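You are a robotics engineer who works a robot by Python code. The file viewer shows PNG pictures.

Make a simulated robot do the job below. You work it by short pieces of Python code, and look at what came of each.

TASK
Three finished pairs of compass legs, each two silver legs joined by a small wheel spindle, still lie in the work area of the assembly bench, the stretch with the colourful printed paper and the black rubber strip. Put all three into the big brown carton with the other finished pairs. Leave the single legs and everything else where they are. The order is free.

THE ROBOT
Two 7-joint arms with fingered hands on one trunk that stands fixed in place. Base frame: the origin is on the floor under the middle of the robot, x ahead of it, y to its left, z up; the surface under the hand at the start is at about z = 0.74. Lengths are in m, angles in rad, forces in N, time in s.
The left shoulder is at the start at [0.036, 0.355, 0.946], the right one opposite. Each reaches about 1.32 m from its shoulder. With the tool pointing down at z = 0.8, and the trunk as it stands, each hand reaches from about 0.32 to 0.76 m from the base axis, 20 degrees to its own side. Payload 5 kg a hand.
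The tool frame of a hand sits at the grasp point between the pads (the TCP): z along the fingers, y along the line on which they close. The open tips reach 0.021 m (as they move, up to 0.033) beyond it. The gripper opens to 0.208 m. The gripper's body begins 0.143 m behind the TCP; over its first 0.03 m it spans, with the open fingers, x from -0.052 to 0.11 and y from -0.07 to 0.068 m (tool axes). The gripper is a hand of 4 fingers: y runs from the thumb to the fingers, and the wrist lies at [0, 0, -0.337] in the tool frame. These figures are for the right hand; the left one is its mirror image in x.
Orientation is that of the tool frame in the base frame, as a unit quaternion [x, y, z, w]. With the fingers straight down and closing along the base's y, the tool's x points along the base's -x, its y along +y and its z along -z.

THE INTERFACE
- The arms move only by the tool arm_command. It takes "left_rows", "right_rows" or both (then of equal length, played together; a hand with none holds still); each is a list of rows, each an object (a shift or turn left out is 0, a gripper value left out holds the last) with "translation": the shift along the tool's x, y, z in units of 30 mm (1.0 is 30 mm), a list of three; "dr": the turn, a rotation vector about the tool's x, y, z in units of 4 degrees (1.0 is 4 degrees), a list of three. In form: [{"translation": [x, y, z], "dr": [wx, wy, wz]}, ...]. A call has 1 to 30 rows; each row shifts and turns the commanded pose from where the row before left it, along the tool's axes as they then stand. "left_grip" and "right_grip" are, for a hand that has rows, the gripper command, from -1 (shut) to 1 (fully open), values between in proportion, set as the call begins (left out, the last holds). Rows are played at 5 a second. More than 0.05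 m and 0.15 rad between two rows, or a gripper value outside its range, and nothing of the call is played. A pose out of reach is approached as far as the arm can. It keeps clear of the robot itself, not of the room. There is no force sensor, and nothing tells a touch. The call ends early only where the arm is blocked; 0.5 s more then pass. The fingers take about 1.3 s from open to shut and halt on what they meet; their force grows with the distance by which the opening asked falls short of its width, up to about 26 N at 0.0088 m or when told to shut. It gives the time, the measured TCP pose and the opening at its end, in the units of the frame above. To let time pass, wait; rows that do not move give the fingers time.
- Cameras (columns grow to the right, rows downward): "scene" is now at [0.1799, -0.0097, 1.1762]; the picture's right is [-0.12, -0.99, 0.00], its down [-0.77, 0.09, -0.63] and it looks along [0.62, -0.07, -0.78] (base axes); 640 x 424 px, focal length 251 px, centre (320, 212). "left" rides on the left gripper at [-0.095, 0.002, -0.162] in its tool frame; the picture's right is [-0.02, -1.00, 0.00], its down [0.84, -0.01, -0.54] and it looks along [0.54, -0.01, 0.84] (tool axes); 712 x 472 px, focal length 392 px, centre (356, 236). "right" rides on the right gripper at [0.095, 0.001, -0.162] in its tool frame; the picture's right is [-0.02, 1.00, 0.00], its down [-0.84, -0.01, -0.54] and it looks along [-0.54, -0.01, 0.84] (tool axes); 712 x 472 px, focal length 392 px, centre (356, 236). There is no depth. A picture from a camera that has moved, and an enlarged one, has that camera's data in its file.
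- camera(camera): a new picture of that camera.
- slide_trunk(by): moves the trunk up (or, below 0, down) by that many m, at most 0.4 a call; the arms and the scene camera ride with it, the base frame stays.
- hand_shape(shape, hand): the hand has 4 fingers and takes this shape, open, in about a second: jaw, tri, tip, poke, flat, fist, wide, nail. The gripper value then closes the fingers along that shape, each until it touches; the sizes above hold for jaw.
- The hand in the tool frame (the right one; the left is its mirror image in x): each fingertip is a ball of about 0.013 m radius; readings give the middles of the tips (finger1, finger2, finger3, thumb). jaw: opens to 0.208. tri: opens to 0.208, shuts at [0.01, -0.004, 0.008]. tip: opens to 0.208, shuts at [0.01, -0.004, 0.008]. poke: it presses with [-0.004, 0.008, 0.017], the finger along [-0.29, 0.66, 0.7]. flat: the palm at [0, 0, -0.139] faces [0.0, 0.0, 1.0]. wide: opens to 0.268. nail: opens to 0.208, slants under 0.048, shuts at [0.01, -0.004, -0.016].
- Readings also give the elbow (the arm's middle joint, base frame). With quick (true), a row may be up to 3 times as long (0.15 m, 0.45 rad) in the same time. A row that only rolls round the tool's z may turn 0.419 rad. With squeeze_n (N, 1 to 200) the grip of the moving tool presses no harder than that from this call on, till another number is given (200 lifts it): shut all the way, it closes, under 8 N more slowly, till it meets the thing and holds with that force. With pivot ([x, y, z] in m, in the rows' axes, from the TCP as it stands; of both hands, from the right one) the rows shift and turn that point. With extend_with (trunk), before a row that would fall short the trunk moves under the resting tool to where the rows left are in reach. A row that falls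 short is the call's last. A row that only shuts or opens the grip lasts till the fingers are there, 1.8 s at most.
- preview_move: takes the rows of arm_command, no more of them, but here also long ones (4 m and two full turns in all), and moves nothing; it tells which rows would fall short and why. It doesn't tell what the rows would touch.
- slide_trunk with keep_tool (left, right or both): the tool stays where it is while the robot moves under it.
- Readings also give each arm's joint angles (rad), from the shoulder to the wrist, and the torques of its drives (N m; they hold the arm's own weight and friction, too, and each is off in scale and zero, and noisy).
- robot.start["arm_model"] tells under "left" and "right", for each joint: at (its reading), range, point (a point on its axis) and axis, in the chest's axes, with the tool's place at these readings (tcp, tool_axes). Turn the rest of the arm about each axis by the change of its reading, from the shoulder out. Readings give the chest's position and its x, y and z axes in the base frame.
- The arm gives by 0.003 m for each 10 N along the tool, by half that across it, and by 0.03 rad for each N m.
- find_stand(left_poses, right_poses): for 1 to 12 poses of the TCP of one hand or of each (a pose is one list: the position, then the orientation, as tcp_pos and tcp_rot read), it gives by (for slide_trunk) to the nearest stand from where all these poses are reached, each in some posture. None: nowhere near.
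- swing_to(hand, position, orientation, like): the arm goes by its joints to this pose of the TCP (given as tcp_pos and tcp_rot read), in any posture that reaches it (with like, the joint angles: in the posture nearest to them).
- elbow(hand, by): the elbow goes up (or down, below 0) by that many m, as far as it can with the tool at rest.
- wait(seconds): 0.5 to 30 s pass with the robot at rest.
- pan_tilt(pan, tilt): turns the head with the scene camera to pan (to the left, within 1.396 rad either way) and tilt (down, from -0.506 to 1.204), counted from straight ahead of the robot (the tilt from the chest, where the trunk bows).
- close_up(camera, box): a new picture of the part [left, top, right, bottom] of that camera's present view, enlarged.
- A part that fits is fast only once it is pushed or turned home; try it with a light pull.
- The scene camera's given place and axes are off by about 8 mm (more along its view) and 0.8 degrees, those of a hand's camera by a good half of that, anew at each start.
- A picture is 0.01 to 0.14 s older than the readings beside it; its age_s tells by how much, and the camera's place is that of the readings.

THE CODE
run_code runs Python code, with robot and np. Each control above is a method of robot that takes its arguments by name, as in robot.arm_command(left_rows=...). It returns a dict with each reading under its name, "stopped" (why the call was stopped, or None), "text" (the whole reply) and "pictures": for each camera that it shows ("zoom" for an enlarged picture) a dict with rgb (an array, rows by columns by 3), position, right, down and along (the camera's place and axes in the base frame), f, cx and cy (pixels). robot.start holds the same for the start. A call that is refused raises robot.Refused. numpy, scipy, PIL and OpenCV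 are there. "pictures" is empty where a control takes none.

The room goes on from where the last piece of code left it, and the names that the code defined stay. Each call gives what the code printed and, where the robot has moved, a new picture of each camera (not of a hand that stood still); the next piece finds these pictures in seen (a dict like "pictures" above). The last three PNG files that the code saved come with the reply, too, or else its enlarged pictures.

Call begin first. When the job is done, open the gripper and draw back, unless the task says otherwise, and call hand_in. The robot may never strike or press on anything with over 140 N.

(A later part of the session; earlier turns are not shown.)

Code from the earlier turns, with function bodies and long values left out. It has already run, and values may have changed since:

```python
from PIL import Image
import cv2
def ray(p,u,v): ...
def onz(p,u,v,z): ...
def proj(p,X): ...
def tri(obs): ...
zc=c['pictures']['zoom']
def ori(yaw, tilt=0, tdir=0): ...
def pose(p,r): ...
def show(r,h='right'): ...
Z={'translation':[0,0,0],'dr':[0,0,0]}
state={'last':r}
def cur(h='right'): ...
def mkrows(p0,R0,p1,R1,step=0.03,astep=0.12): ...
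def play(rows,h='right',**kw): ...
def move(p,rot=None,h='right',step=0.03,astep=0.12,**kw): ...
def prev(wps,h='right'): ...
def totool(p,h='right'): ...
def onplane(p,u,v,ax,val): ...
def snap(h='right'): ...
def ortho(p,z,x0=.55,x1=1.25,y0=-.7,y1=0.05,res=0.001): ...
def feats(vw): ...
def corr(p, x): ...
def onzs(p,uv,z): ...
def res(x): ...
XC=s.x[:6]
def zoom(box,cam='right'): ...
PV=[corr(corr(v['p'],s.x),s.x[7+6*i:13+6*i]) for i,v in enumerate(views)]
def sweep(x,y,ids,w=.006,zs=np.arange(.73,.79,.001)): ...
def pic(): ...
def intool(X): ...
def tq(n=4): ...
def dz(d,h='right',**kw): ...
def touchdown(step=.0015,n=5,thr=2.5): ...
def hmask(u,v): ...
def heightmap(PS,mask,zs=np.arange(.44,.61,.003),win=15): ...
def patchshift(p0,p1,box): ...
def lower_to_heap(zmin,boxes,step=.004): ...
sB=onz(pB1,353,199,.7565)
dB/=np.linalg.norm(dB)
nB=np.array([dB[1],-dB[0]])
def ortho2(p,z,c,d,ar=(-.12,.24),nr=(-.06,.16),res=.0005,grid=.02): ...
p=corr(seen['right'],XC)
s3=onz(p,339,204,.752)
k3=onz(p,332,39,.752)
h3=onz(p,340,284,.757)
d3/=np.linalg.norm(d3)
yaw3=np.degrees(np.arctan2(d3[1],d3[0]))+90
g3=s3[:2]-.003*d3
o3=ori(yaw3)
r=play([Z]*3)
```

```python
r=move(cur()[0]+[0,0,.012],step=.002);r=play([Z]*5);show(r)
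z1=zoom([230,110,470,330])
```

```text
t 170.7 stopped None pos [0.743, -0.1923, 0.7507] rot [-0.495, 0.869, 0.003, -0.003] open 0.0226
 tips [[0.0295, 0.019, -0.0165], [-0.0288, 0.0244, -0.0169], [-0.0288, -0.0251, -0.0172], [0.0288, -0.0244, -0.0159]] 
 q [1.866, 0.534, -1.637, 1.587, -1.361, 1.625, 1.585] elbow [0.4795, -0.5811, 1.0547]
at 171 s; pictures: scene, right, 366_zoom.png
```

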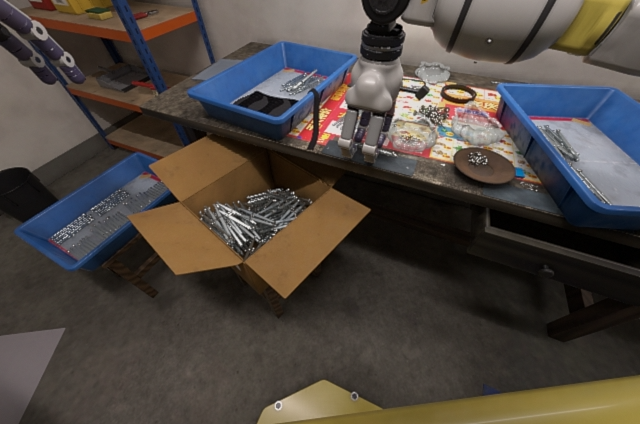

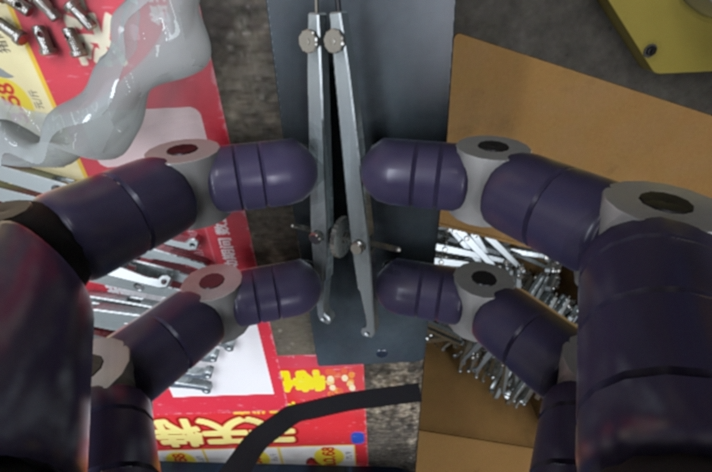

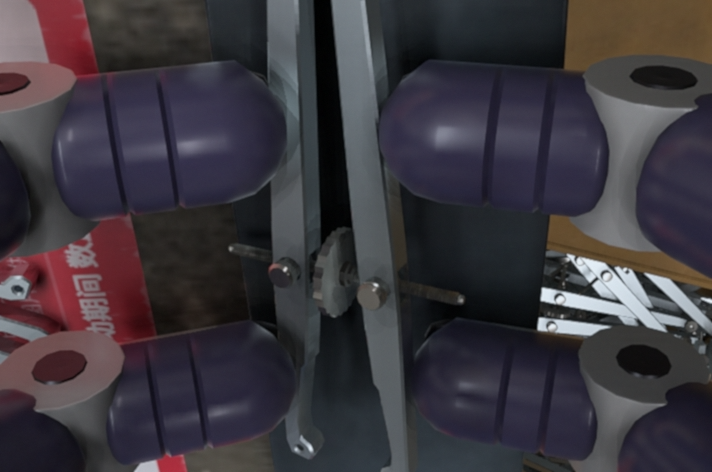

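```python
r=move(cur()[0]+[0,0,.006],step=.002)
r=robot.wait(seconds=6);state['last']=r;show(r)
z1=zoom([230,110,470,330])
P0=cur()[0]
for k in range(2):
    r=move(P0+[-.008,.005,.008],step=.015);r=move(P0,step=.015)
r=robot.wait(seconds=3);state['last']=r;show(r)
z1=zoom([230,110,470,330])
a=robot.close_up(camera='scene',box=[335,125,405,171])
```

```text
t 177.6 stopped None pos [0.7432, -0.1921, 0.7559] rot [-0.495, 0.869, 0.003, -0.003] open 0.0226
 tips [[0.0289, 0.0188, -0.0154], [-0.0288, 0.0244, -0.0169], [-0.0288, -0.0251, -0.0172], [0.029, -0.0243, -0.0179]] 
 q [1.869, 0.534, -1.634, 1.583, -1.356, 1.63, 1.583] elbow [0.4805, -0.5852, 1.0577]
t 183.1 stopped None pos [0.7443, -0.1923, 0.7582] rot [-0.495, 0.869, 0.003, -0.002] open 0.0231
 tips [[0.0293, 0.019, -0.0166], [-0.0288, 0.0244, -0.0169], [-0.0288, -0.0251, -0.0172], [0.029, -0.0243, -0.0179]] 
 q [1.869, 0.531, -1.628, 1.58, -1.358, 1.634, 1.583] elbow [0.4822, -0.5822, 1.0587]
at 183 s; pictures: scene, right, 370_zoom.png, 376_zoom.png, 377_zoom.png
```

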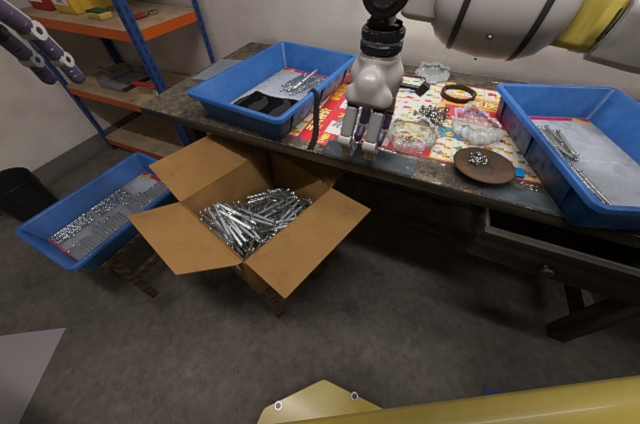

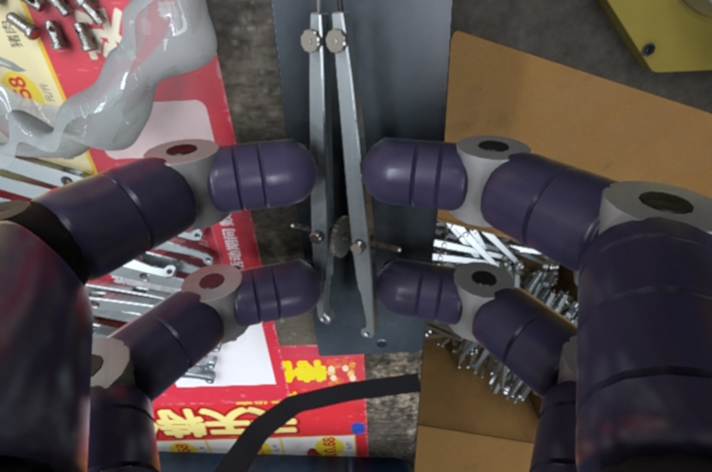

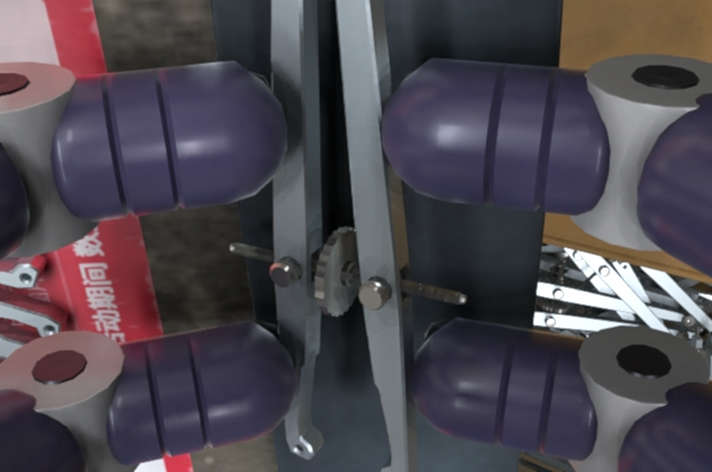

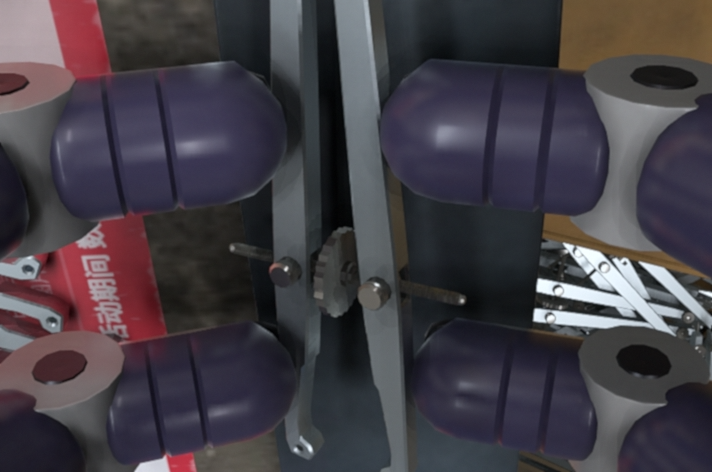

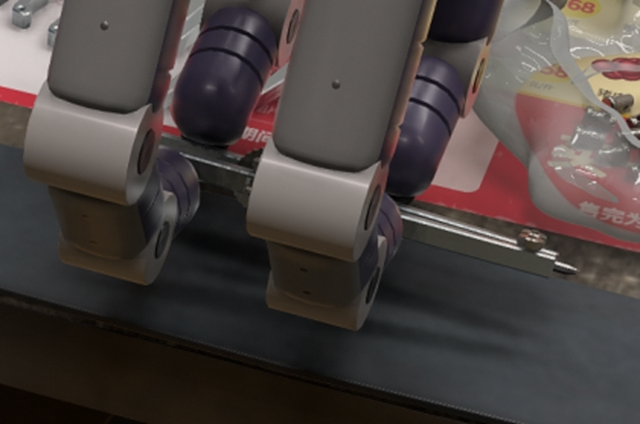

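```python
o=o3
for P in [[.738,-.19,.785],[.675,-.09,.785],[.65,-.01,.77],[.655,.05,.74],[.67,.11,.70],[.69,.14,.65],[.70,.145,.615],[.73,.14,.595]]:
    r=move(P,o,step=.014);print(cur()[0],r['right_opening'],r['stopped'])
    if r['right_opening']<.015: break
r=play([Z]*2)
a=robot.close_up(camera='scene',box=[170,130,340,270])
b=robot.close_up(camera='left',box=[270,170,600,470])
```

```text
[ 0.7366 -0.1893  0.7843] 0.0231 None
[ 0.6754 -0.091   0.7853] 0.0231 None
[ 0.6508 -0.0093  0.7712] 0.0231 None
[0.6545 0.0481 0.7386] 0.0231 None
[0.6715 0.1121 0.7018] 0.023 None
[0.6894 0.1391 0.6496] 0.023 None
[0.6996 0.145  0.615 ] 0.023 None
[0.7296 0.1401 0.5948] 0.023 None
at 195 s; pictures: scene, right, 388_zoom.png, 389_zoom.png
```

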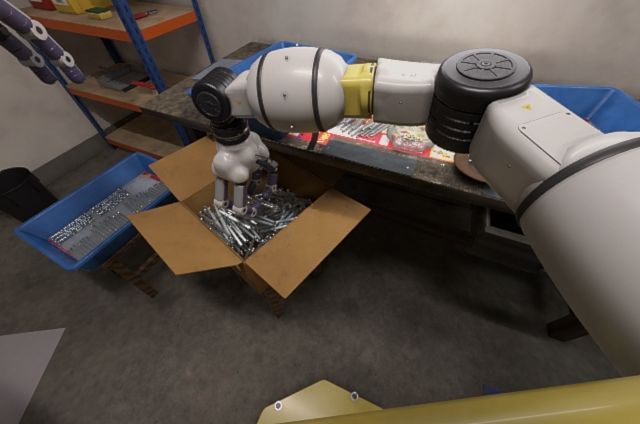

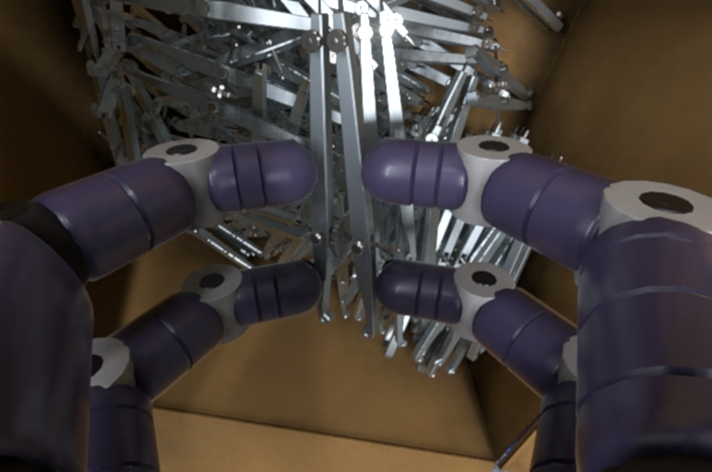

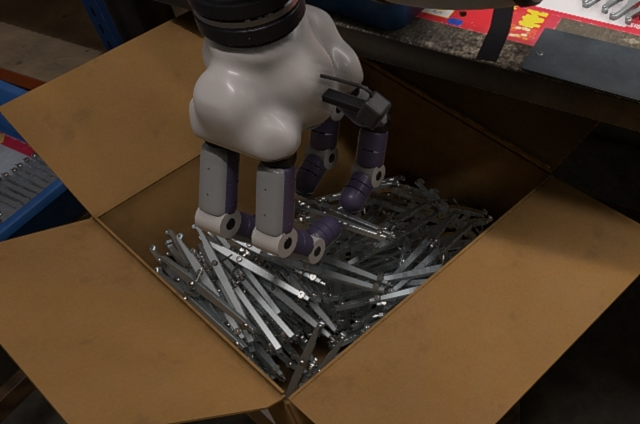

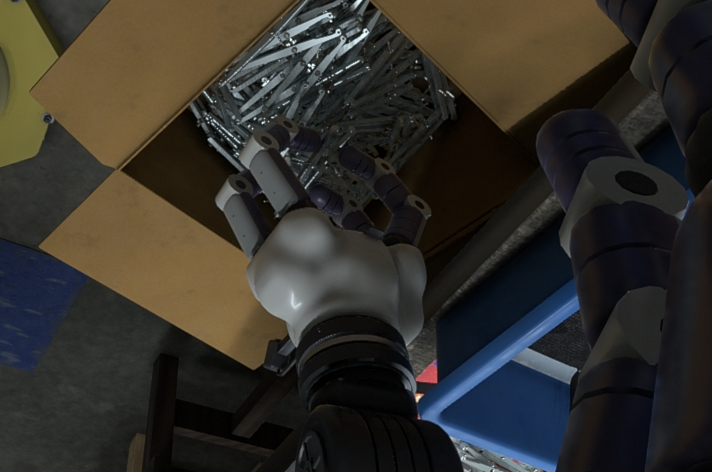

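```python
r=move([.73,.14,.578],o,step=.006)
lower_to_heap(.535,[(299,28,348,54)],step=.004)
a=robot.close_up(camera='scene',box=[190,170,320,265])
```

```text
[0.7295 0.1405 0.5737] [-1.57   -0.3725 -0.1975  0.14  ] 0.0 0.023 [(np.int64(0), np.int64(0), 0.97)]
[0.7301 0.1401 0.5696] [ 0.116  -0.5958 -0.1133  0.033 ] 0.0 0.023 [(np.int64(0), np.int64(0), 0.92)]
[0.7287 0.1407 0.5659] [-0.2438 -0.782  -0.0343 -0.0719] 0.0 0.023 [(np.int64(0), np.int64(0), 0.9)]
[0.7294 0.1395 0.5622] [-0.7007  0.0926  0.106   0.1297] 0.0 0.023 [(np.int64(0), np.int64(0), 0.87)]
[0.7288 0.1405 0.5588] [ 0.8345  0.6898 -0.0208 -0.0242] 0.0 0.023 [(np.int64(0), np.int64(0), 0.84)]
[0.7278 0.1404 0.5548] [-1.0958 -0.8921  0.0554 -0.067 ] 0.0 0.023 [(np.int64(0), np.int64(0), 0.82)]
[0.7297 0.1401 0.5494] [ 0.1729 -0.0195  0.0438 -0.1019] 0.0 0.023 [(np.int64(0), np.int64(0), 0.78)]
[0.7285 0.1399 0.5477] [ 0.726  -0.6436 -0.2293  0.0637] 0.0 0.023 [(np.int64(0), np.int64(0), 0.72)]
[0.7278 0.1411 0.5426] [-0.9418 -0.5806  0.0095  0.0096] 0.0 0.0231 [(np.int64(0), np.int64(0), 0.6)]
[0.7297 0.1391 0.5384] [0.4508 0.4386 0.0166 0.1317] 0.0 0.0231 [(np.int64(0), np.int64(1), 0.5)]
[0.7288 0.1411 0.5358] [-2.9895 -1.498   0.0166 -0.3078] 0.0 0.0232 [(np.int64(0), np.int64(1), 0.5)]
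[0.7293 0.1414 0.5357] [-4.7426 -1.9186 -0.0334 -0.4255] 0.0009 0.0232 [(np.int64(0), np.int64(1), 0.5)]
touch
at 212 s; pictures: scene, right, 445_zoom.png
```

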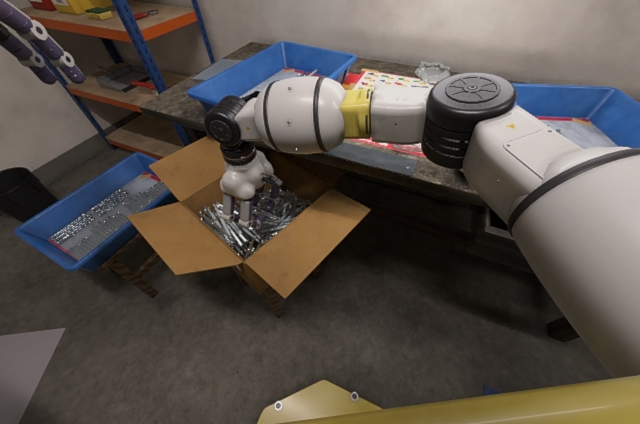

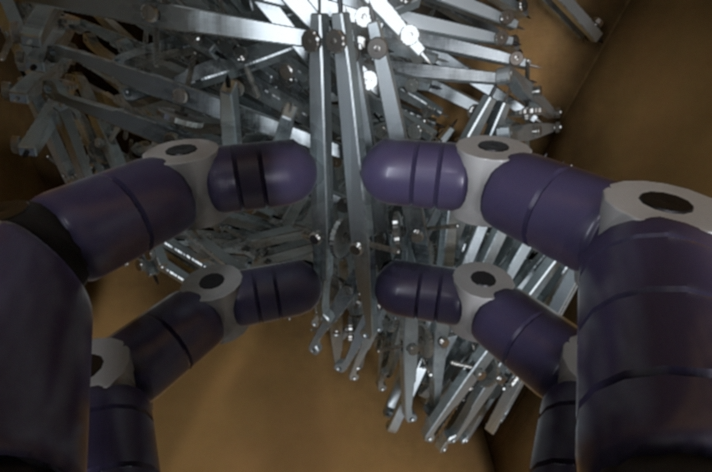

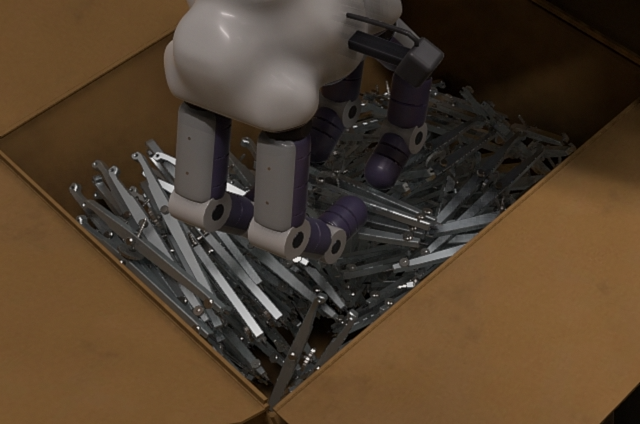

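```python
r=dz(.007)
r=play([Z]*2,right_grip=-0.72);r=play([Z]*3,right_grip=-0.58);show(r)
Image.fromarray(pic()['rgb']).save('rel.png')
r=move([.729,.14,.58],o,step=.008)
r=move([.70,.145,.615],o,step=.012);r=play([Z]*2);show(r)
a=robot.close_up(camera='scene',box=[190,170,320,265])
Image.fromarray(a['pictures']['zoom']['rgb']).save('s.png')
```

```text
t 214.5 stopped None pos [0.729, 0.1397, 0.539] rot [-0.495, 0.869, 0.0, 0.001] open 0.0432
 tips [[0.0287, 0.0339, -0.0164], [-0.0285, 0.0353, -0.0168], [-0.0292, -0.0348, -0.016], [0.0294, -0.0341, -0.0164]] 
 q [1.648, -0.063, -1.763, 1.183, -1.482, 1.395, 1.77] elbow [0.5401, -0.2856, 0.9536]
t 217.9 stopped None pos [0.7013, 0.1464, 0.6144] rot [-0.496, 0.868, -0.001, -0.003] open 0.0441
 tips [[0.0287, 0.0339, -0.0164], [-0.0285, 0.0353, -0.0168], [-0.0292, -0.0348, -0.016], [0.0294, -0.0341, -0.0164]] 
 q [1.73, -0.049, -1.71, 1.258, -1.429, 1.468, 1.827] elbow [0.5413, -0.2918, 0.9979]
at 218 s; pictures: scene, right, rel.png, s.png
```

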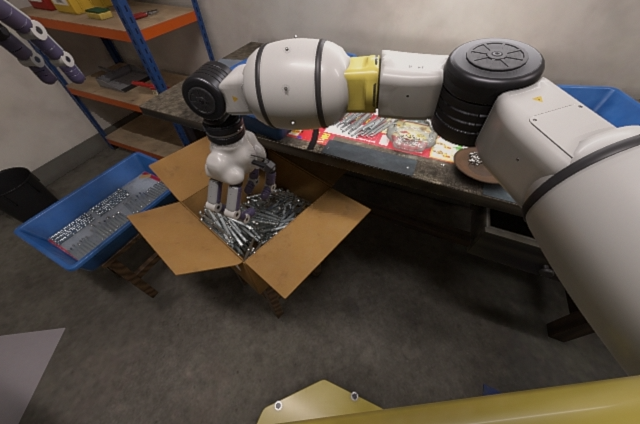

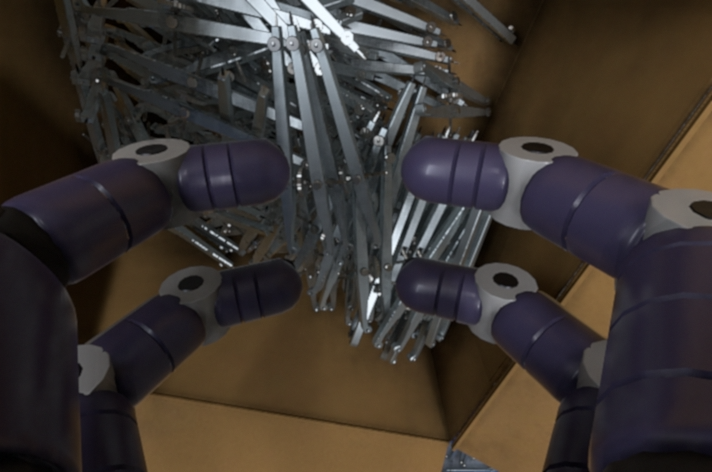

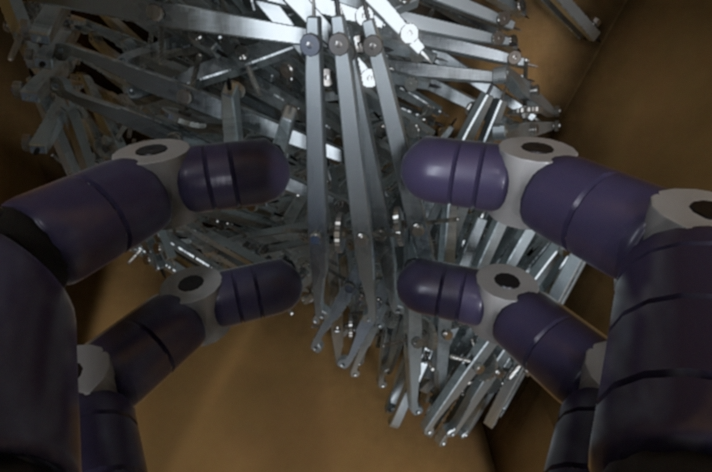

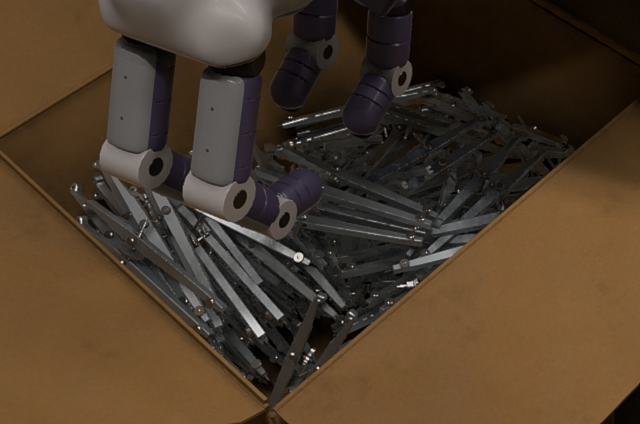

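```python
for P in [[.67,.11,.70],[.645,-.01,.78],[.64,-.12,.83],[.72,-.28,.88]]:
    r=move(P,o,step=.025)
def gridimg(p,z,x0,x1,y0,y1,res=.0005,grid=.05):
    im=ortho(p,z,x0,x1,y0,y1,res)[0];ov=im.copy()
    for x in np.arange(np.ceil(x0/grid)*grid,x1,grid):
        k=int((x1-x)/res);cv2.line(ov,(0,k),(im.shape[1],k),(0,0,255),1);cv2.putText(im,'%.2f'%x,(2,k),0,.5,(0,0,0),2)
    for y in np.arange(np.ceil(y0/grid)*grid,y1,grid):
        k=int((y1-y)/res);cv2.line(ov,(k,0),(k,im.shape[0]),(0,0,255),1);cv2.putText(im,'%.2f'%y,(k,im.shape[0]-5),0,.5,(0,0,0),2)
    return cv2.addWeighted(im,.7,ov,.3,0)
Image.fromarray(np.hstack([gridimg(PV[i],.75,.8,1.25,-.62,-.17,.0006) for i in [6,3]])).save('o.png')
zcc=corr(zc,XC)
print(onz(zcc,162,255,.756),onz(zcc,322,248,.754),onz(zcc,570,228,.75))
for tilt in [0,10,14,17,20]:
  for P in [[1.09,-.45,.76],[1.05,-.40,.745],[1.02,-.36,.745],[1.0,-.34,.745],[.98,-.33,.745]]:
    print(tilt,P,robot.find_stand(right_poses=[pose(P,ori(171,tilt,-5))])['text'].split('\n')[0],end=' | ')
  print()
```

```text
[ 1.0822 -0.5056  0.756 ] [ 1.0927 -0.4554  0.754 ] [ 1.1059 -0.3767  0.75  ]
0 [1.09, -0.45, 0.76] by: None | 0 [1.05, -0.4, 0.745] by: None | 0 [1.02, -0.36, 0.745] by: None | 0 [1.0, -0.34, 0.745] by: None | 0 [0.98, -0.33, 0.745] by: None | 
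10 [1.09, -0.45, 0.76] by: None | 10 [1.05, -0.4, 0.745] by: None | 10 [1.02, -0.36, 0.745] by: None | 10 [1.0, -0.34, 0.745] by: 0.0 | 10 [0.98, -0.33, 0.745] by: 0.0 | 
14 [1.09, -0.45, 0.76] by: None | 14 [1.05, -0.4, 0.745] by: None | 14 [1.02, -0.36, 0.745] by: 0.0 | 14 [1.0, -0.34, 0.745] by: 0.0 | 14 [0.98, -0.33, 0.745] by: 0.0 | 
17 [1.09, -0.45, 0.76] by: None | 17 [1.05, -0.4, 0.745] by: 0.0 | 17 [1.02, -0.36, 0.745] by: 0.0 | 17 [1.0, -0.34, 0.745] by: 0.0 | 17 [0.98, -0.33, 0.745] by: 0.0 | 
20 [1.09, -0.45, 0.76] by: None | 20 [1.05, -0.4, 0.745] by: 0.0 | 20 [1.02, -0.36, 0.745] by: 0.0 | 20 [1.0, -0.34, 0.745] by: 0.0 | 20 [0.98, -0.33, 0.745] by: 0.0 |
at 225 s; pictures: scene, right, o.png
```

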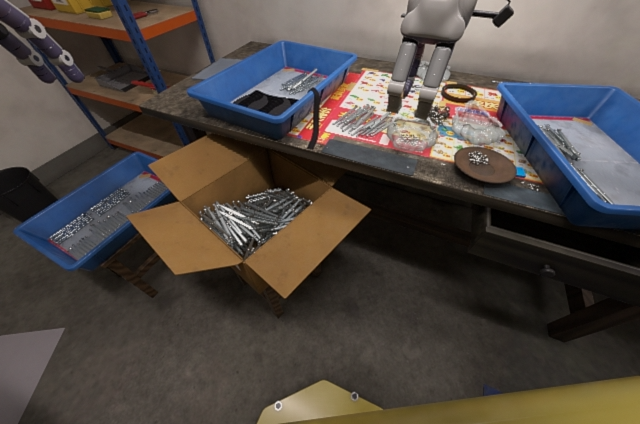

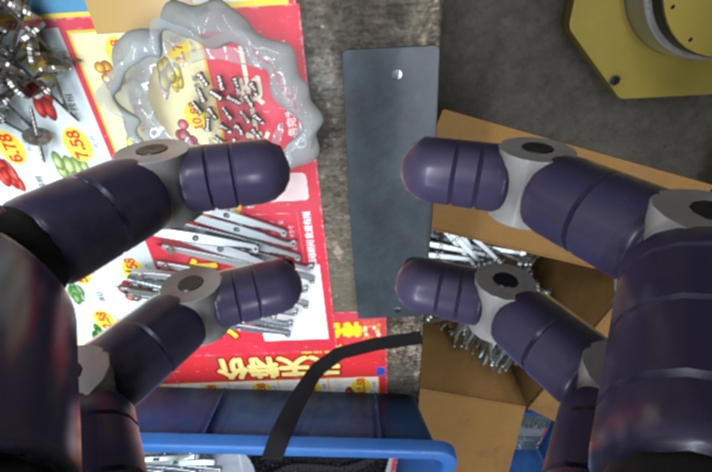

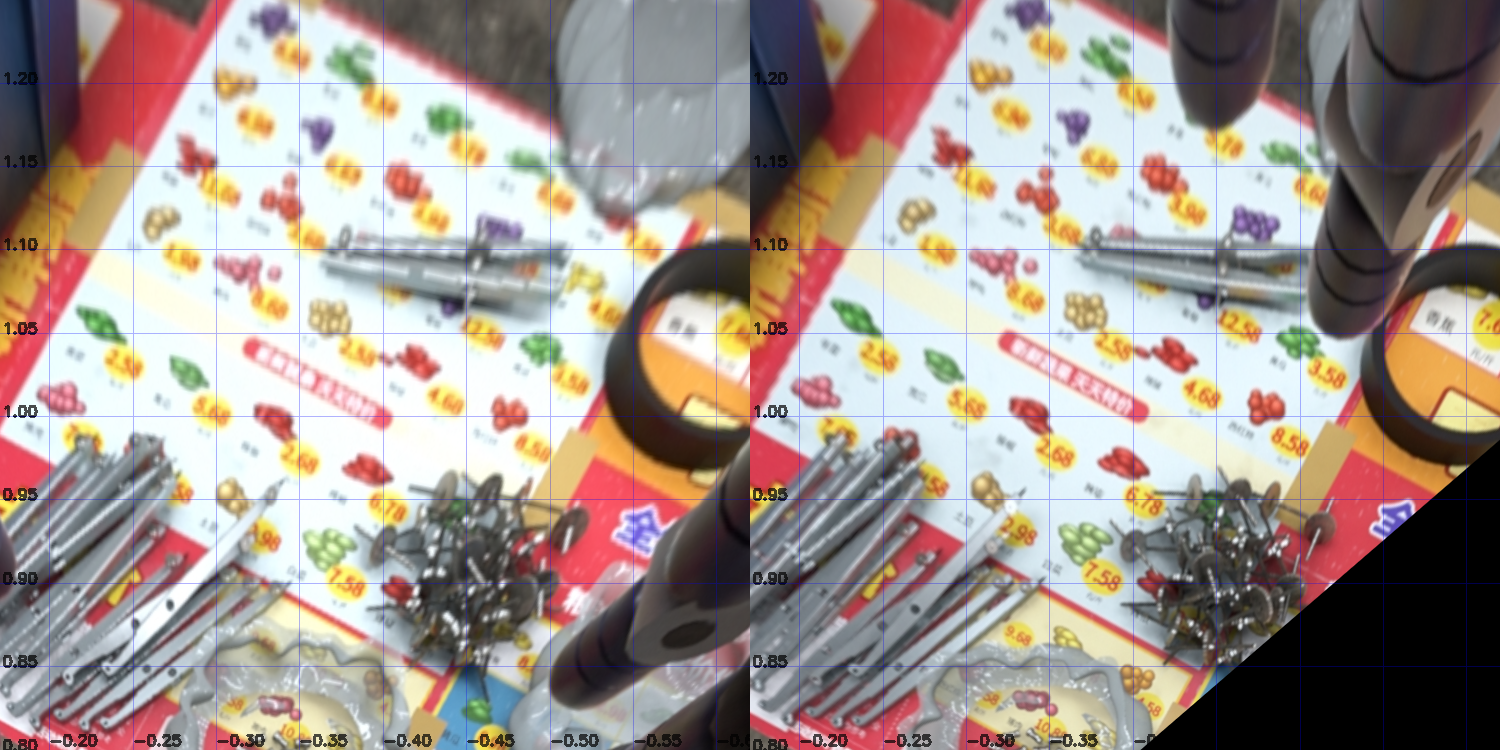

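```python
def prevtxt(wps,h='right'):
    p0,R0=cur(h);rows=[]
    for p,rot in wps:
        rows+=mkrows(p0,R0,p,rot,step=0.1,astep=0.4);p0,R0=np.array(p),rot
    return robot.preview_move(**{h+'_rows':rows})['text']
for P,t in [([1.0,-.37,.745],0),([1.0,-.37,.745],5),([1.02,-.38,.745],8),([1.02,-.38,.745],11),([1.05,-.40,.745],12),([1.09,-.45,.745],17),([1.09,-.45,.745],20),([1.16,-.40,.775],30),([1.16,-.40,.775],35)]:
    print(P,t,prevtxt([([.9,-.36,.86],ori(90,15,0)),(P,ori(88,t,-2))])[:420].replace('\n',' / '))
```

```text
[1.0, -0.37, 0.745] 0 every row is in reach / right fingertips at the last pose, as now bent (base frame): [[0.972, -0.333, 0.762], [1.03, -0.334, 0.762], [1.028, -0.404, 0.762], [0.97, -0.402, 0.762]]
[1.0, -0.37, 0.745] 5 every row is in reach / right fingertips at the last pose, as now bent (base frame): [[0.971, -0.333, 0.759], [1.029, -0.334, 0.765], [1.026, -0.404, 0.765], [0.968, -0.402, 0.759]]
[1.02, -0.38, 0.745] 8 every row is in reach / right fingertips at the last pose, as now bent (base frame): [[0.99, -0.343, 0.758], [1.048, -0.344, 0.766], [1.045, -0.414, 0.766], [0.988, -0.412, 0.758]]
[1.02, -0.38, 0.745] 11 every row is in reach / right fingertips at the last pose, as now bent (base frame): [[0.99, -0.343, 0.756], [1.047, -0.344, 0.767], [1.044, -0.414, 0.768], [0.987, -0.412, 0.756]]
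[1.05, -0.4, 0.745] 12 every row is in reach / right fingertips at the last pose, as now bent (base frame): [[1.02, -0.363, 0.756], [1.076, -0.364, 0.768], [1.074, -0.434, 0.768], [1.017, -0.432, 0.756]]
[1.09, -0.45, 0.745] 17 every row is in reach / right fingertips at the last pose, as now bent (base frame): [[1.059, -0.413, 0.753], [1.114, -0.414, 0.77], [1.112, -0.484, 0.771], [1.056, -0.482, 0.753]]
[1.09, -0.45, 0.745] 20 every row is in reach / right fingertips at the last pose, as now bent (base frame): [[1.059, -0.413, 0.752], [1.113, -0.414, 0.772], [1.11, -0.484, 0.772], [1.056, -0.482, 0.752]]
[1.16, -0.4, 0.775] 30 every row is in reach / right fingertips at the last pose, as now bent (base frame): [[1.128, -0.363, 0.776], [1.178, -0.364, 0.805], [1.176, -0.434, 0.805], [1.126, -0.432, 0.776]]
[1.16, -0.4, 0.775] 35 every row is in reach / right fingertips at the last pose, as now bent (base frame): [[1.128, -0.363, 0.773], [1.176, -0.364, 0.807], [1.173, -0.434, 0.807], [1.126, -0.432, 0.773]]
at 225 s; pictures: scene
```

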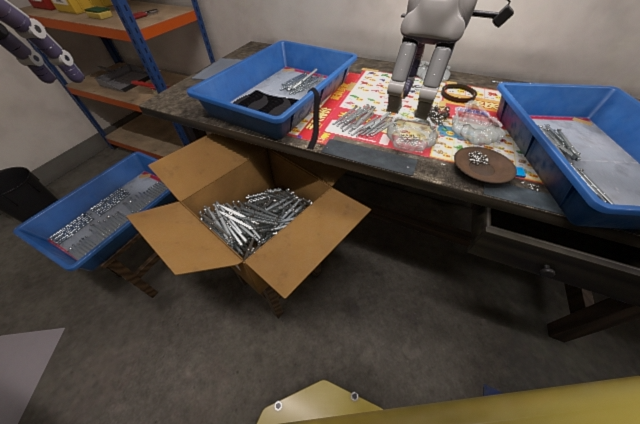

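```python
r=robot.hand_shape(shape='jaw',hand='right');state['last']=r
r=move([.9,-.36,.87],ori(90,15,0),right_grip=-1,squeeze_n=8)
r=move([1.04,-.42,.85],ori(88,24,-2));r=play([Z]*3);pC1=pic();zC1=zoom([180,0,530,232]);show(r)
```

```text
t 231.4 stopped None pos [1.0404, -0.4197, 0.8514] rot [0.015, 0.978, -0.004, 0.209] open 0.0695
 tips [[0.0292, 0.046, 0.0092], [-0.0293, 0.0466, 0.0085], [-0.0296, -0.0452, 0.0092], [0.0285, -0.0501, 0.0093]] 
 q [1.904, 0.548, -1.641, 1.005, -1.613, 1.384, 2.066] elbow [0.475, -0.5905, 1.068]
at 232 s; pictures: scene, right, 501_zoom.png
```

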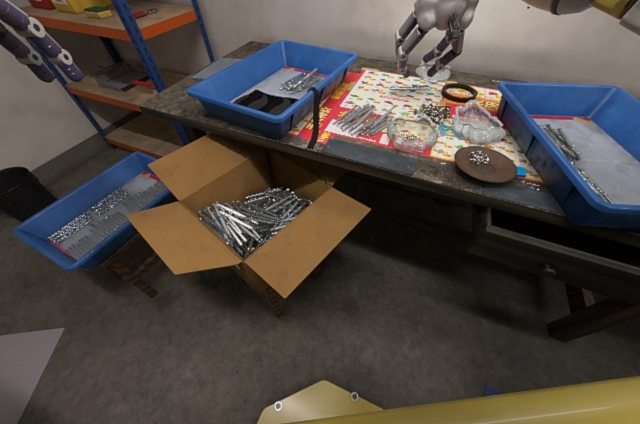

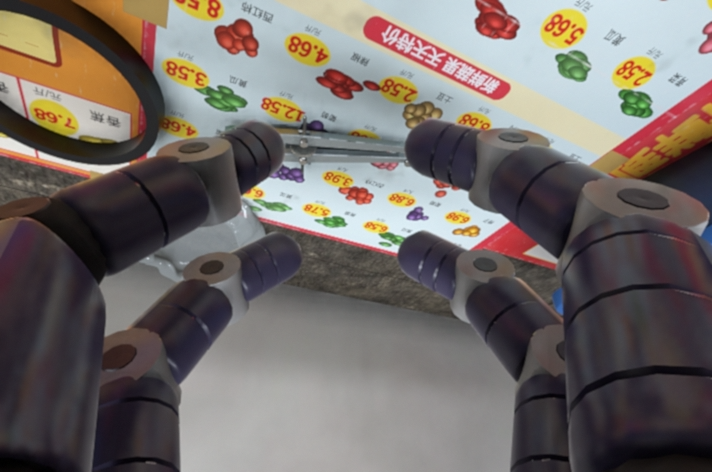

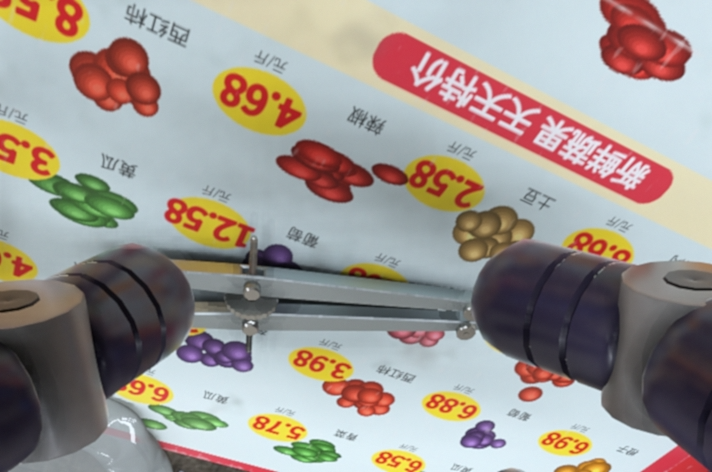

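```python
r=play([Z]*3,right_grip=-0.97,squeeze_n=14);r=play([Z]*3);show(r)
print('pin near',tri([(zcc,325,229),(zC1,252,291)]));print('pin far',tri([(zcc,322,268),(zC1,250,327)]))
print('knob far',tri([(zcc,567,240),(zC1,465,331)]))
print('sp near',tri([(zcc,326,175),(zC1,254,238)]),'sp far',tri([(zcc,315,296),(zC1,248,366)]))
print('paper',tri([(zcc,458,94),(zC1,392,174)]))
for n,uv,z in [('pin near',(252,291),.7545),('pin far',(250,327),.7545),('knob far',(465,331),.751)]: print(n,onz(zC1,*uv,z))
zC2=zoom([220,60,480,232])
```

```text
t 234.9 stopped None pos [1.0401, -0.42, 0.8502] rot [0.015, 0.978, -0.004, 0.209] open 0.0
 tips [[0.0295, 0.0102, 0.0078], [-0.0285, 0.0092, 0.0083], [-0.0285, -0.011, 0.0087], [0.0289, -0.0092, 0.0086]] 
 q [1.904, 0.548, -1.641, 1.005, -1.613, 1.384, 2.066] elbow [0.475, -0.5905, 1.068]
pin near (array([ 1.0819, -0.4535,  0.7565]), [array([0. , 0.4]), array([ 0. , -0.5])])
pin far (array([ 1.098 , -0.4566,  0.7575]), [array([0.1, 0.2]), array([-0. , -0.3])])
knob far (array([ 1.0984, -0.3808,  0.7617]), [array([-0.3,  1. ]), array([ 0.5, -0.9])])
sp near (array([ 1.0629, -0.4502,  0.7526]), [array([-0.1,  0.6]), array([ 0.2, -0.8])]) sp far (array([ 1.1178, -0.4605,  0.7547]), [array([1.2, 8.6]), array([ 0.1, -7.4])])
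paper (array([ 1.05  , -0.4058,  0.7403]), [array([-0. ,  0.1]), array([ 0.1, -0.3])])
pin near [ 1.0839 -0.454   0.7545]
pin far [ 1.1012 -0.4573  0.7545]
knob far [ 1.11   -0.3793  0.751 ]
at 235 s; pictures: scene, right, 505_zoom.png
```

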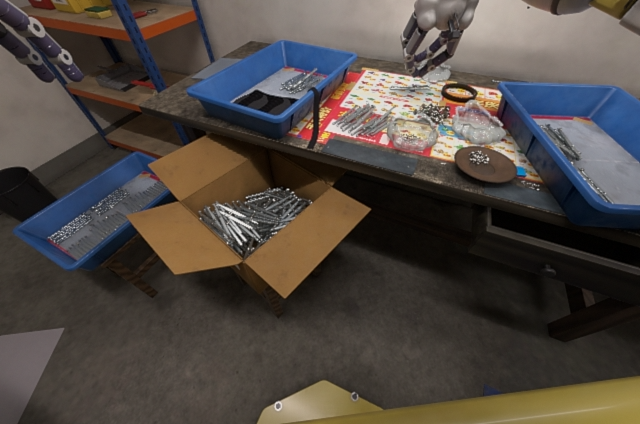

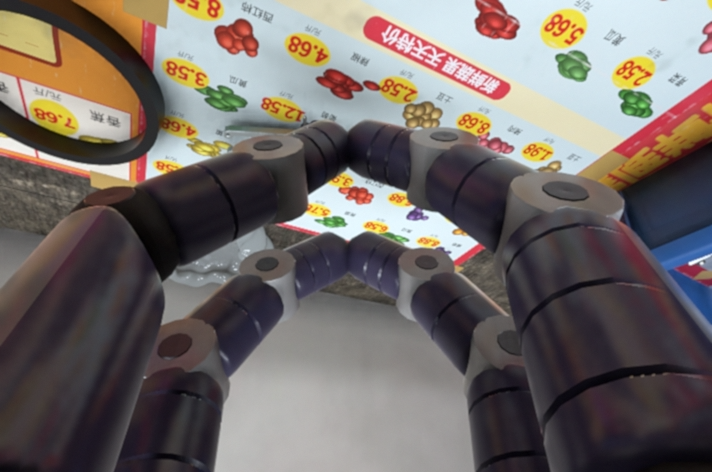

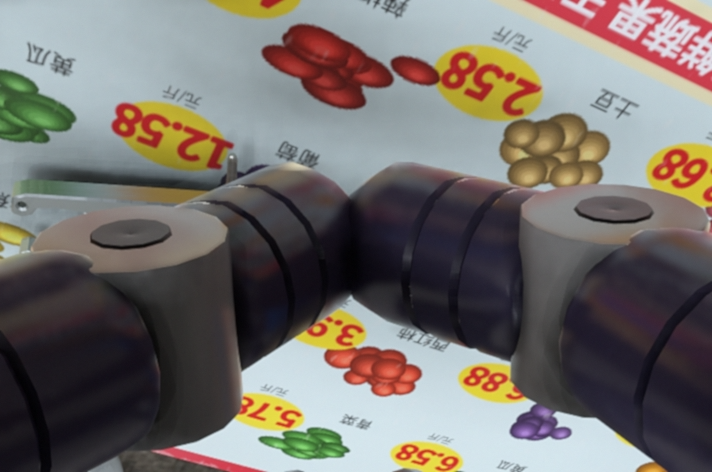

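```python
r=play([Z]*2,right_grip=0.3,squeeze_n=200)
def look_at(X,w=190):
    p=pic();u,v=proj(p,X);u=float(np.clip(u,w/2,712-w/2));v=float(np.clip(v,w/3,472-w/3));return zoom([u-w/2,v-w/3,u+w/2,v+w/3])
r=move([1.06,-.46,.85],ori(135,22,-2));r=play([Z]*4);print(r['stopped']);zC3=look_at([1.093,-.44,.755],240)
r=move([1.06,-.40,.85],ori(88,22,-2));r=move([1.06,-.39,.85],ori(50,22,-2));r=play([Z]*4);print(r['stopped']);zC4=look_at([1.093,-.44,.755],240);show(r)
```

```text
None
None
t 244.0 stopped None pos [1.0599, -0.3923, 0.8499] rot [0.333, 0.923, 0.059, 0.182] open 0.1316
 tips [[0.03, 0.0804, 0.0078], [-0.0291, 0.0802, 0.0093], [-0.0281, -0.0801, 0.009], [0.0283, -0.0802, 0.0078]] 
 q [1.902, 0.442, -1.66, 0.85, -1.567, 1.403, 2.674] elbow [0.4942, -0.5371, 1.0736]
at 244 s; pictures: scene, right, 511_zoom.png, 516_zoom.png
```

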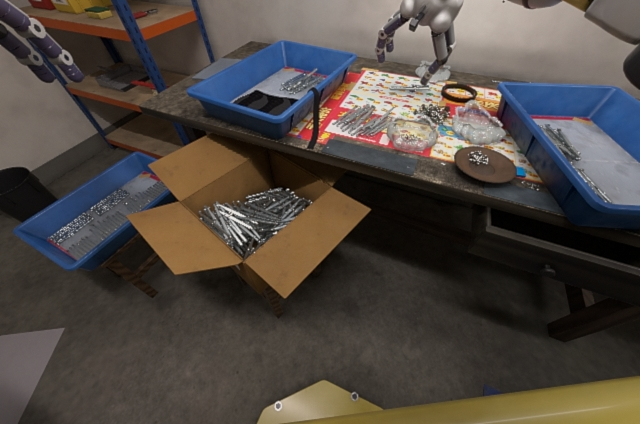

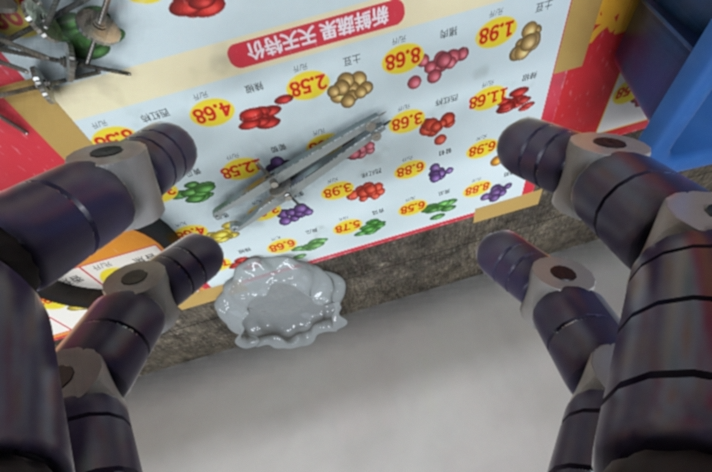

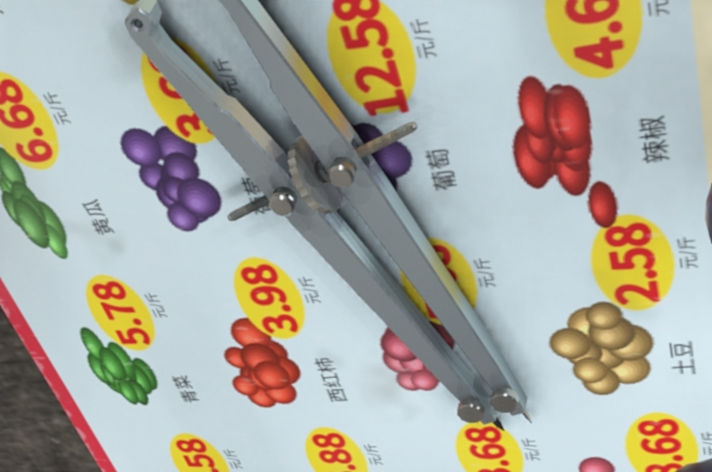

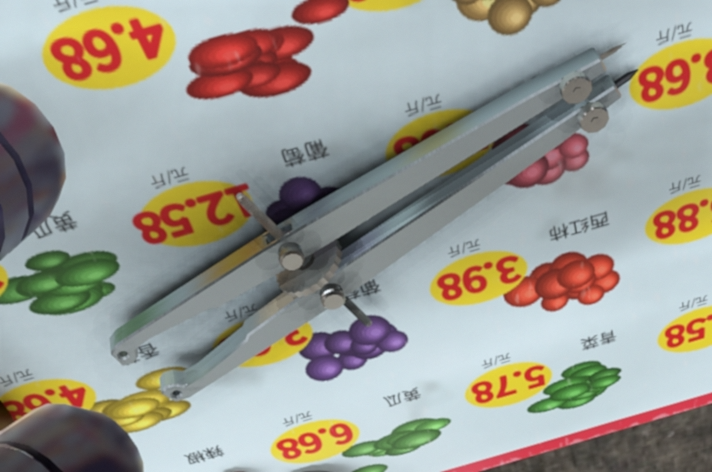

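```python
for n,o_ in {'pin near':[(zC3,341,173),(zC4,291,258),(zcc,325,229)],'pin far':[(zC3,281,204),(zC4,332,297),(zcc,322,268)],
 'knob near':[(zC3,503,403),(zC4,575,89),(zcc,572,219)],'knob far':[(zC3,470,411),(zC4,594,119),(zcc,567,240)],
 'head far':[(zC3,137,24),(zC4,175,394),(zcc,163,277)],'head near':[(zC4,123,356),(zcc,163,237)],
 'sp near':[(zC3,414,126),(zC4,241,196),(zcc,326,175)],'sp far':[(zC3,231,217),(zC4,369,322),(zcc,315,296)],
 'needle':[(zC3,532,423),(zC4,624,44),(zcc,610,205)],
 'paper':[(zC3,603,204),(zcc,458,94),(zC1,392,174)],'paper2':[(zC3,139,146),(zC4,317,367),(zcc,240,305)]}.items():
    print(n,tri(o_))
```

```text
pin near (array([ 1.0839, -0.454 ,  0.7555]), [array([-1.2,  2.6]), array([-2. , -5.4]), array([-1.3,  2.8])])
pin far (array([ 1.1011, -0.4571,  0.7556]), [array([0. , 1.6]), array([-1., -4.]), array([-1.3,  2.6])])
knob near (array([ 1.1022, -0.3769,  0.7506]), [array([-0.1,  1.7]), array([-0.3, -5.2]), array([-2.3,  2.6])])
knob far (array([ 1.1127, -0.3787,  0.7497]), [array([-0.8,  2.7]), array([-1.2, -6.8]), array([-2.5,  3. ])])
head far (array([ 1.0923, -0.5074,  0.7568]), [array([-1.2,  2.4]), array([-2. , -4.2]), array([-0.7,  2.4])])
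head near (array([ 1.0739, -0.504 ,  0.7571]), [array([-0.6, -2.4]), array([-0.3,  2. ])])
sp near (array([ 1.0658, -0.4506,  0.7501]), [array([-1.4,  2.9]), array([-2., -5.]), array([-1.4,  2.1])])
sp far (array([ 1.1192, -0.4608,  0.7502]), [array([-1.4,  3.4]), array([-1.7, -3.7]), array([-1.2,  1.1])])
needle (array([ 1.1056, -0.3628,  0.7442]), [array([-1.4,  2.2]), array([-1.5, -5.7]), array([-1.5,  2.1])])
paper (array([ 1.0502, -0.4058,  0.7399]), [array([-0.2,  1.2]), array([-0.4, -0.2]), array([-0.1, -0.5])])
paper2 (array([ 1.1271, -0.4869,  0.7429]), [array([2.8, 1.8]), array([ 0.3, -2.7]), array([-3.1,  2.9])])
at 244 s; pictures: none, as the robot has not moved
```

```python
W=np.array([1.0925,-.4556]);oP=ori(88,30,-2)
def tcp_for(ball,o,off=(.029,-.011,.008)): return np.array(ball)-o.apply(off)
def pushpt(th,r_=.06,w=.021,z=.756):
    a_=np.array([np.cos(np.radians(th)),np.sin(np.radians(th))]);n_=np.array([a_[1],-a_[0]])
    return np.array([*(W+r_*a_+w*n_),z])
r=move([1.08,-.40,.85],oP,right_grip=-0.97,squeeze_n=14)
r=move(tcp_for(pushpt(79,w=.034,z=.81),oP),oP,step=.02);r=play([Z]*2)
r=move(tcp_for(pushpt(79,w=.034,z=.775),oP),oP,step=.008);r=play([Z]*2);show(r)
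def balls():
    P,Rr=cur();return P+Rr.apply(np.array(state['last']['right_fingertips']))
print(balls())
a=robot.close_up(camera='scene',box=[370,45,480,118])
```

```text
t 251.2 stopped None pos [1.1591, -0.3928, 0.7978] rot [0.015, 0.966, -0.003, 0.26] open 0.0279
 tips [[0.0292, 0.0089, 0.0084], [-0.0291, 0.0114, 0.0088], [-0.0295, -0.0112, 0.009], [0.0285, -0.0442, 0.0078]] 
 q [1.794, 0.284, -1.635, 0.524, -1.62, 1.189, 1.861] elbow [0.5284, -0.4638, 1.0248]
[[ 1.1383 -0.3832  0.7759]
 [ 1.189  -0.3823  0.8048]
 [ 1.1888 -0.4049  0.8048]
 [ 1.137  -0.4363  0.7767]]
at 252 s; pictures: scene, right, 523_zoom.png
```

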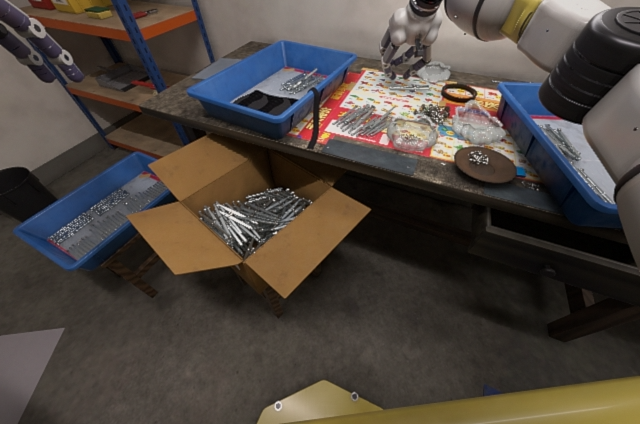

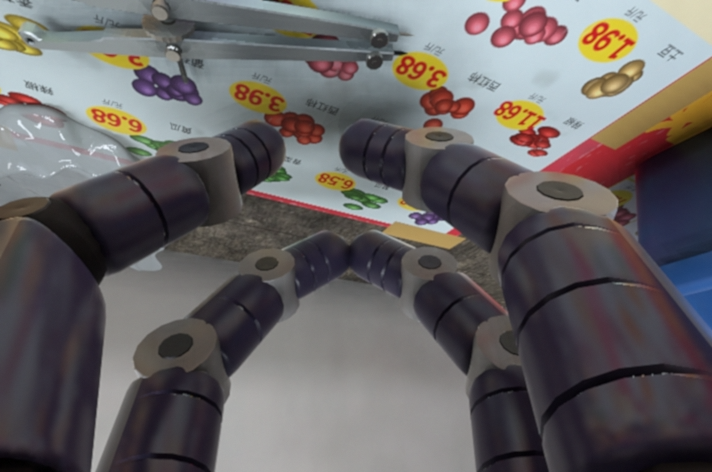

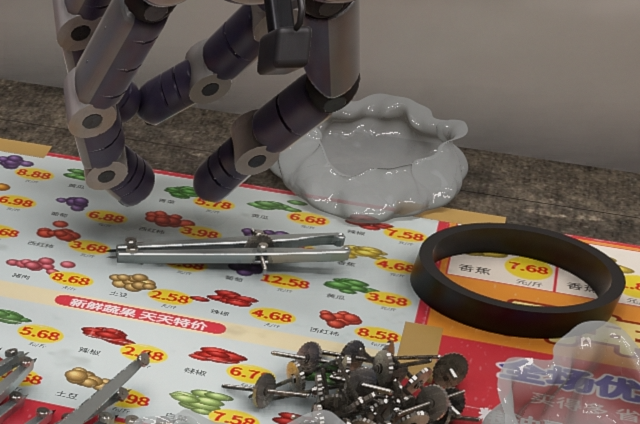

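```python
r=move(cur()[0]+[0,0,.02],step=.01)
r=play([Z],right_grip=-0.4,squeeze_n=200);r=play([Z]*2)
r=play([Z],right_grip=-0.96);r=play([Z]*4);show(r);print(balls())
```

```text
t 257.6 stopped None pos [1.158, -0.3934, 0.8176] rot [0.014, 0.966, -0.003, 0.26] open 0.0048
 tips [[0.0288, 0.0152, 0.0075], [-0.0296, 0.0148, 0.0075], [-0.0288, -0.0154, 0.0079], [0.0299, -0.0154, 0.0078]] 
 q [1.812, 0.274, -1.63, 0.501, -1.614, 1.21, 1.845] elbow [0.5272, -0.4586, 1.0359]
[[ 1.1373 -0.3776  0.7967]
 [ 1.1878 -0.3795  0.826 ]
 [ 1.1864 -0.4096  0.8252]
 [ 1.1356 -0.4081  0.7958]]
at 258 s; pictures: scene, right
```

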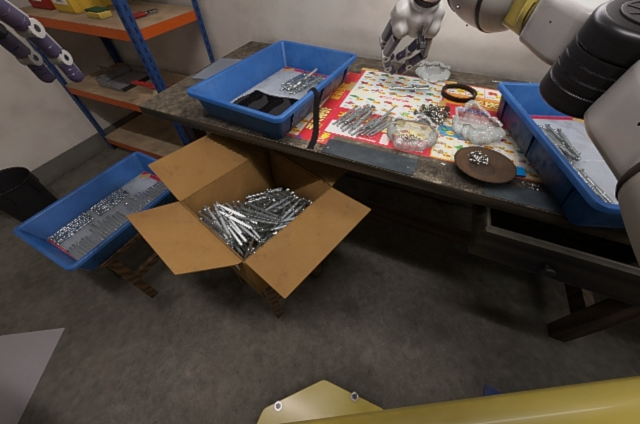

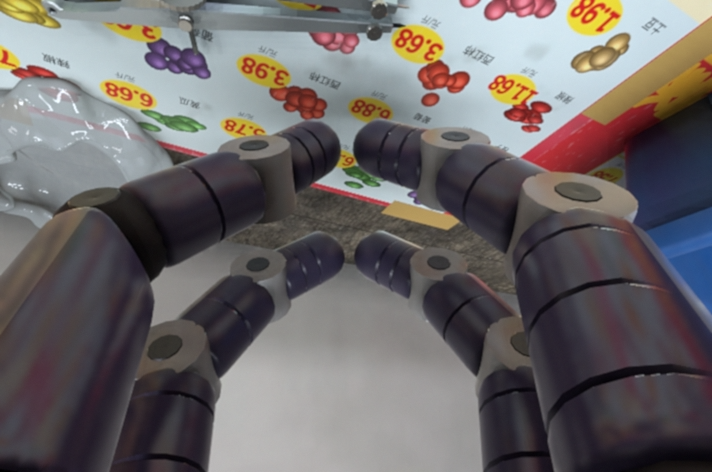

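```python
OFF=(.029,-.015,.008)
r=move(tcp_for(pushpt(79,w=.034,z=.775),oP,OFF),oP,step=.008)
r=move(tcp_for(pushpt(79,w=.034,z=.760),oP,OFF),oP,step=.005);r=play([Z]*2)
print(balls()[[0,3]])
touchdown(step=.0012,n=9,thr=2.3);print(balls()[[0,3]])
r=dz(.0035);r=play([Z]*2);print(balls()[[0,3]])
a=robot.close_up(camera='scene',box=[370,45,480,118])
```

```text
[[ 1.1395 -0.3724  0.7601]
 [ 1.1378 -0.403   0.7592]]
[ 1.1601 -0.3902  0.7797] [ 0.3575 -0.3258 -0.3817  0.4775  0.01    0.0208  0.0892] [0.0075 0.0075 0.0079 0.0078]
[ 1.16   -0.3901  0.779 ] [-0.9025 -0.0025 -1.255  -0.6792  0.1367  0.3742 -0.0142] [0.0075 0.0075 0.0079 0.0078]
[ 1.1584 -0.3894  0.7787] [-4.3258 -0.0892 -0.8517  0.6742  0.2433  0.8475 -0.0975] [0.009  0.0075 0.0079 0.0078]
touch
[[ 1.1378 -0.3745  0.7564]
 [ 1.1356 -0.4029  0.7571]]
[[ 1.1384 -0.3745  0.7593]
 [ 1.1367 -0.4041  0.7587]]
at 268 s; pictures: scene, right, 552_zoom.png
```

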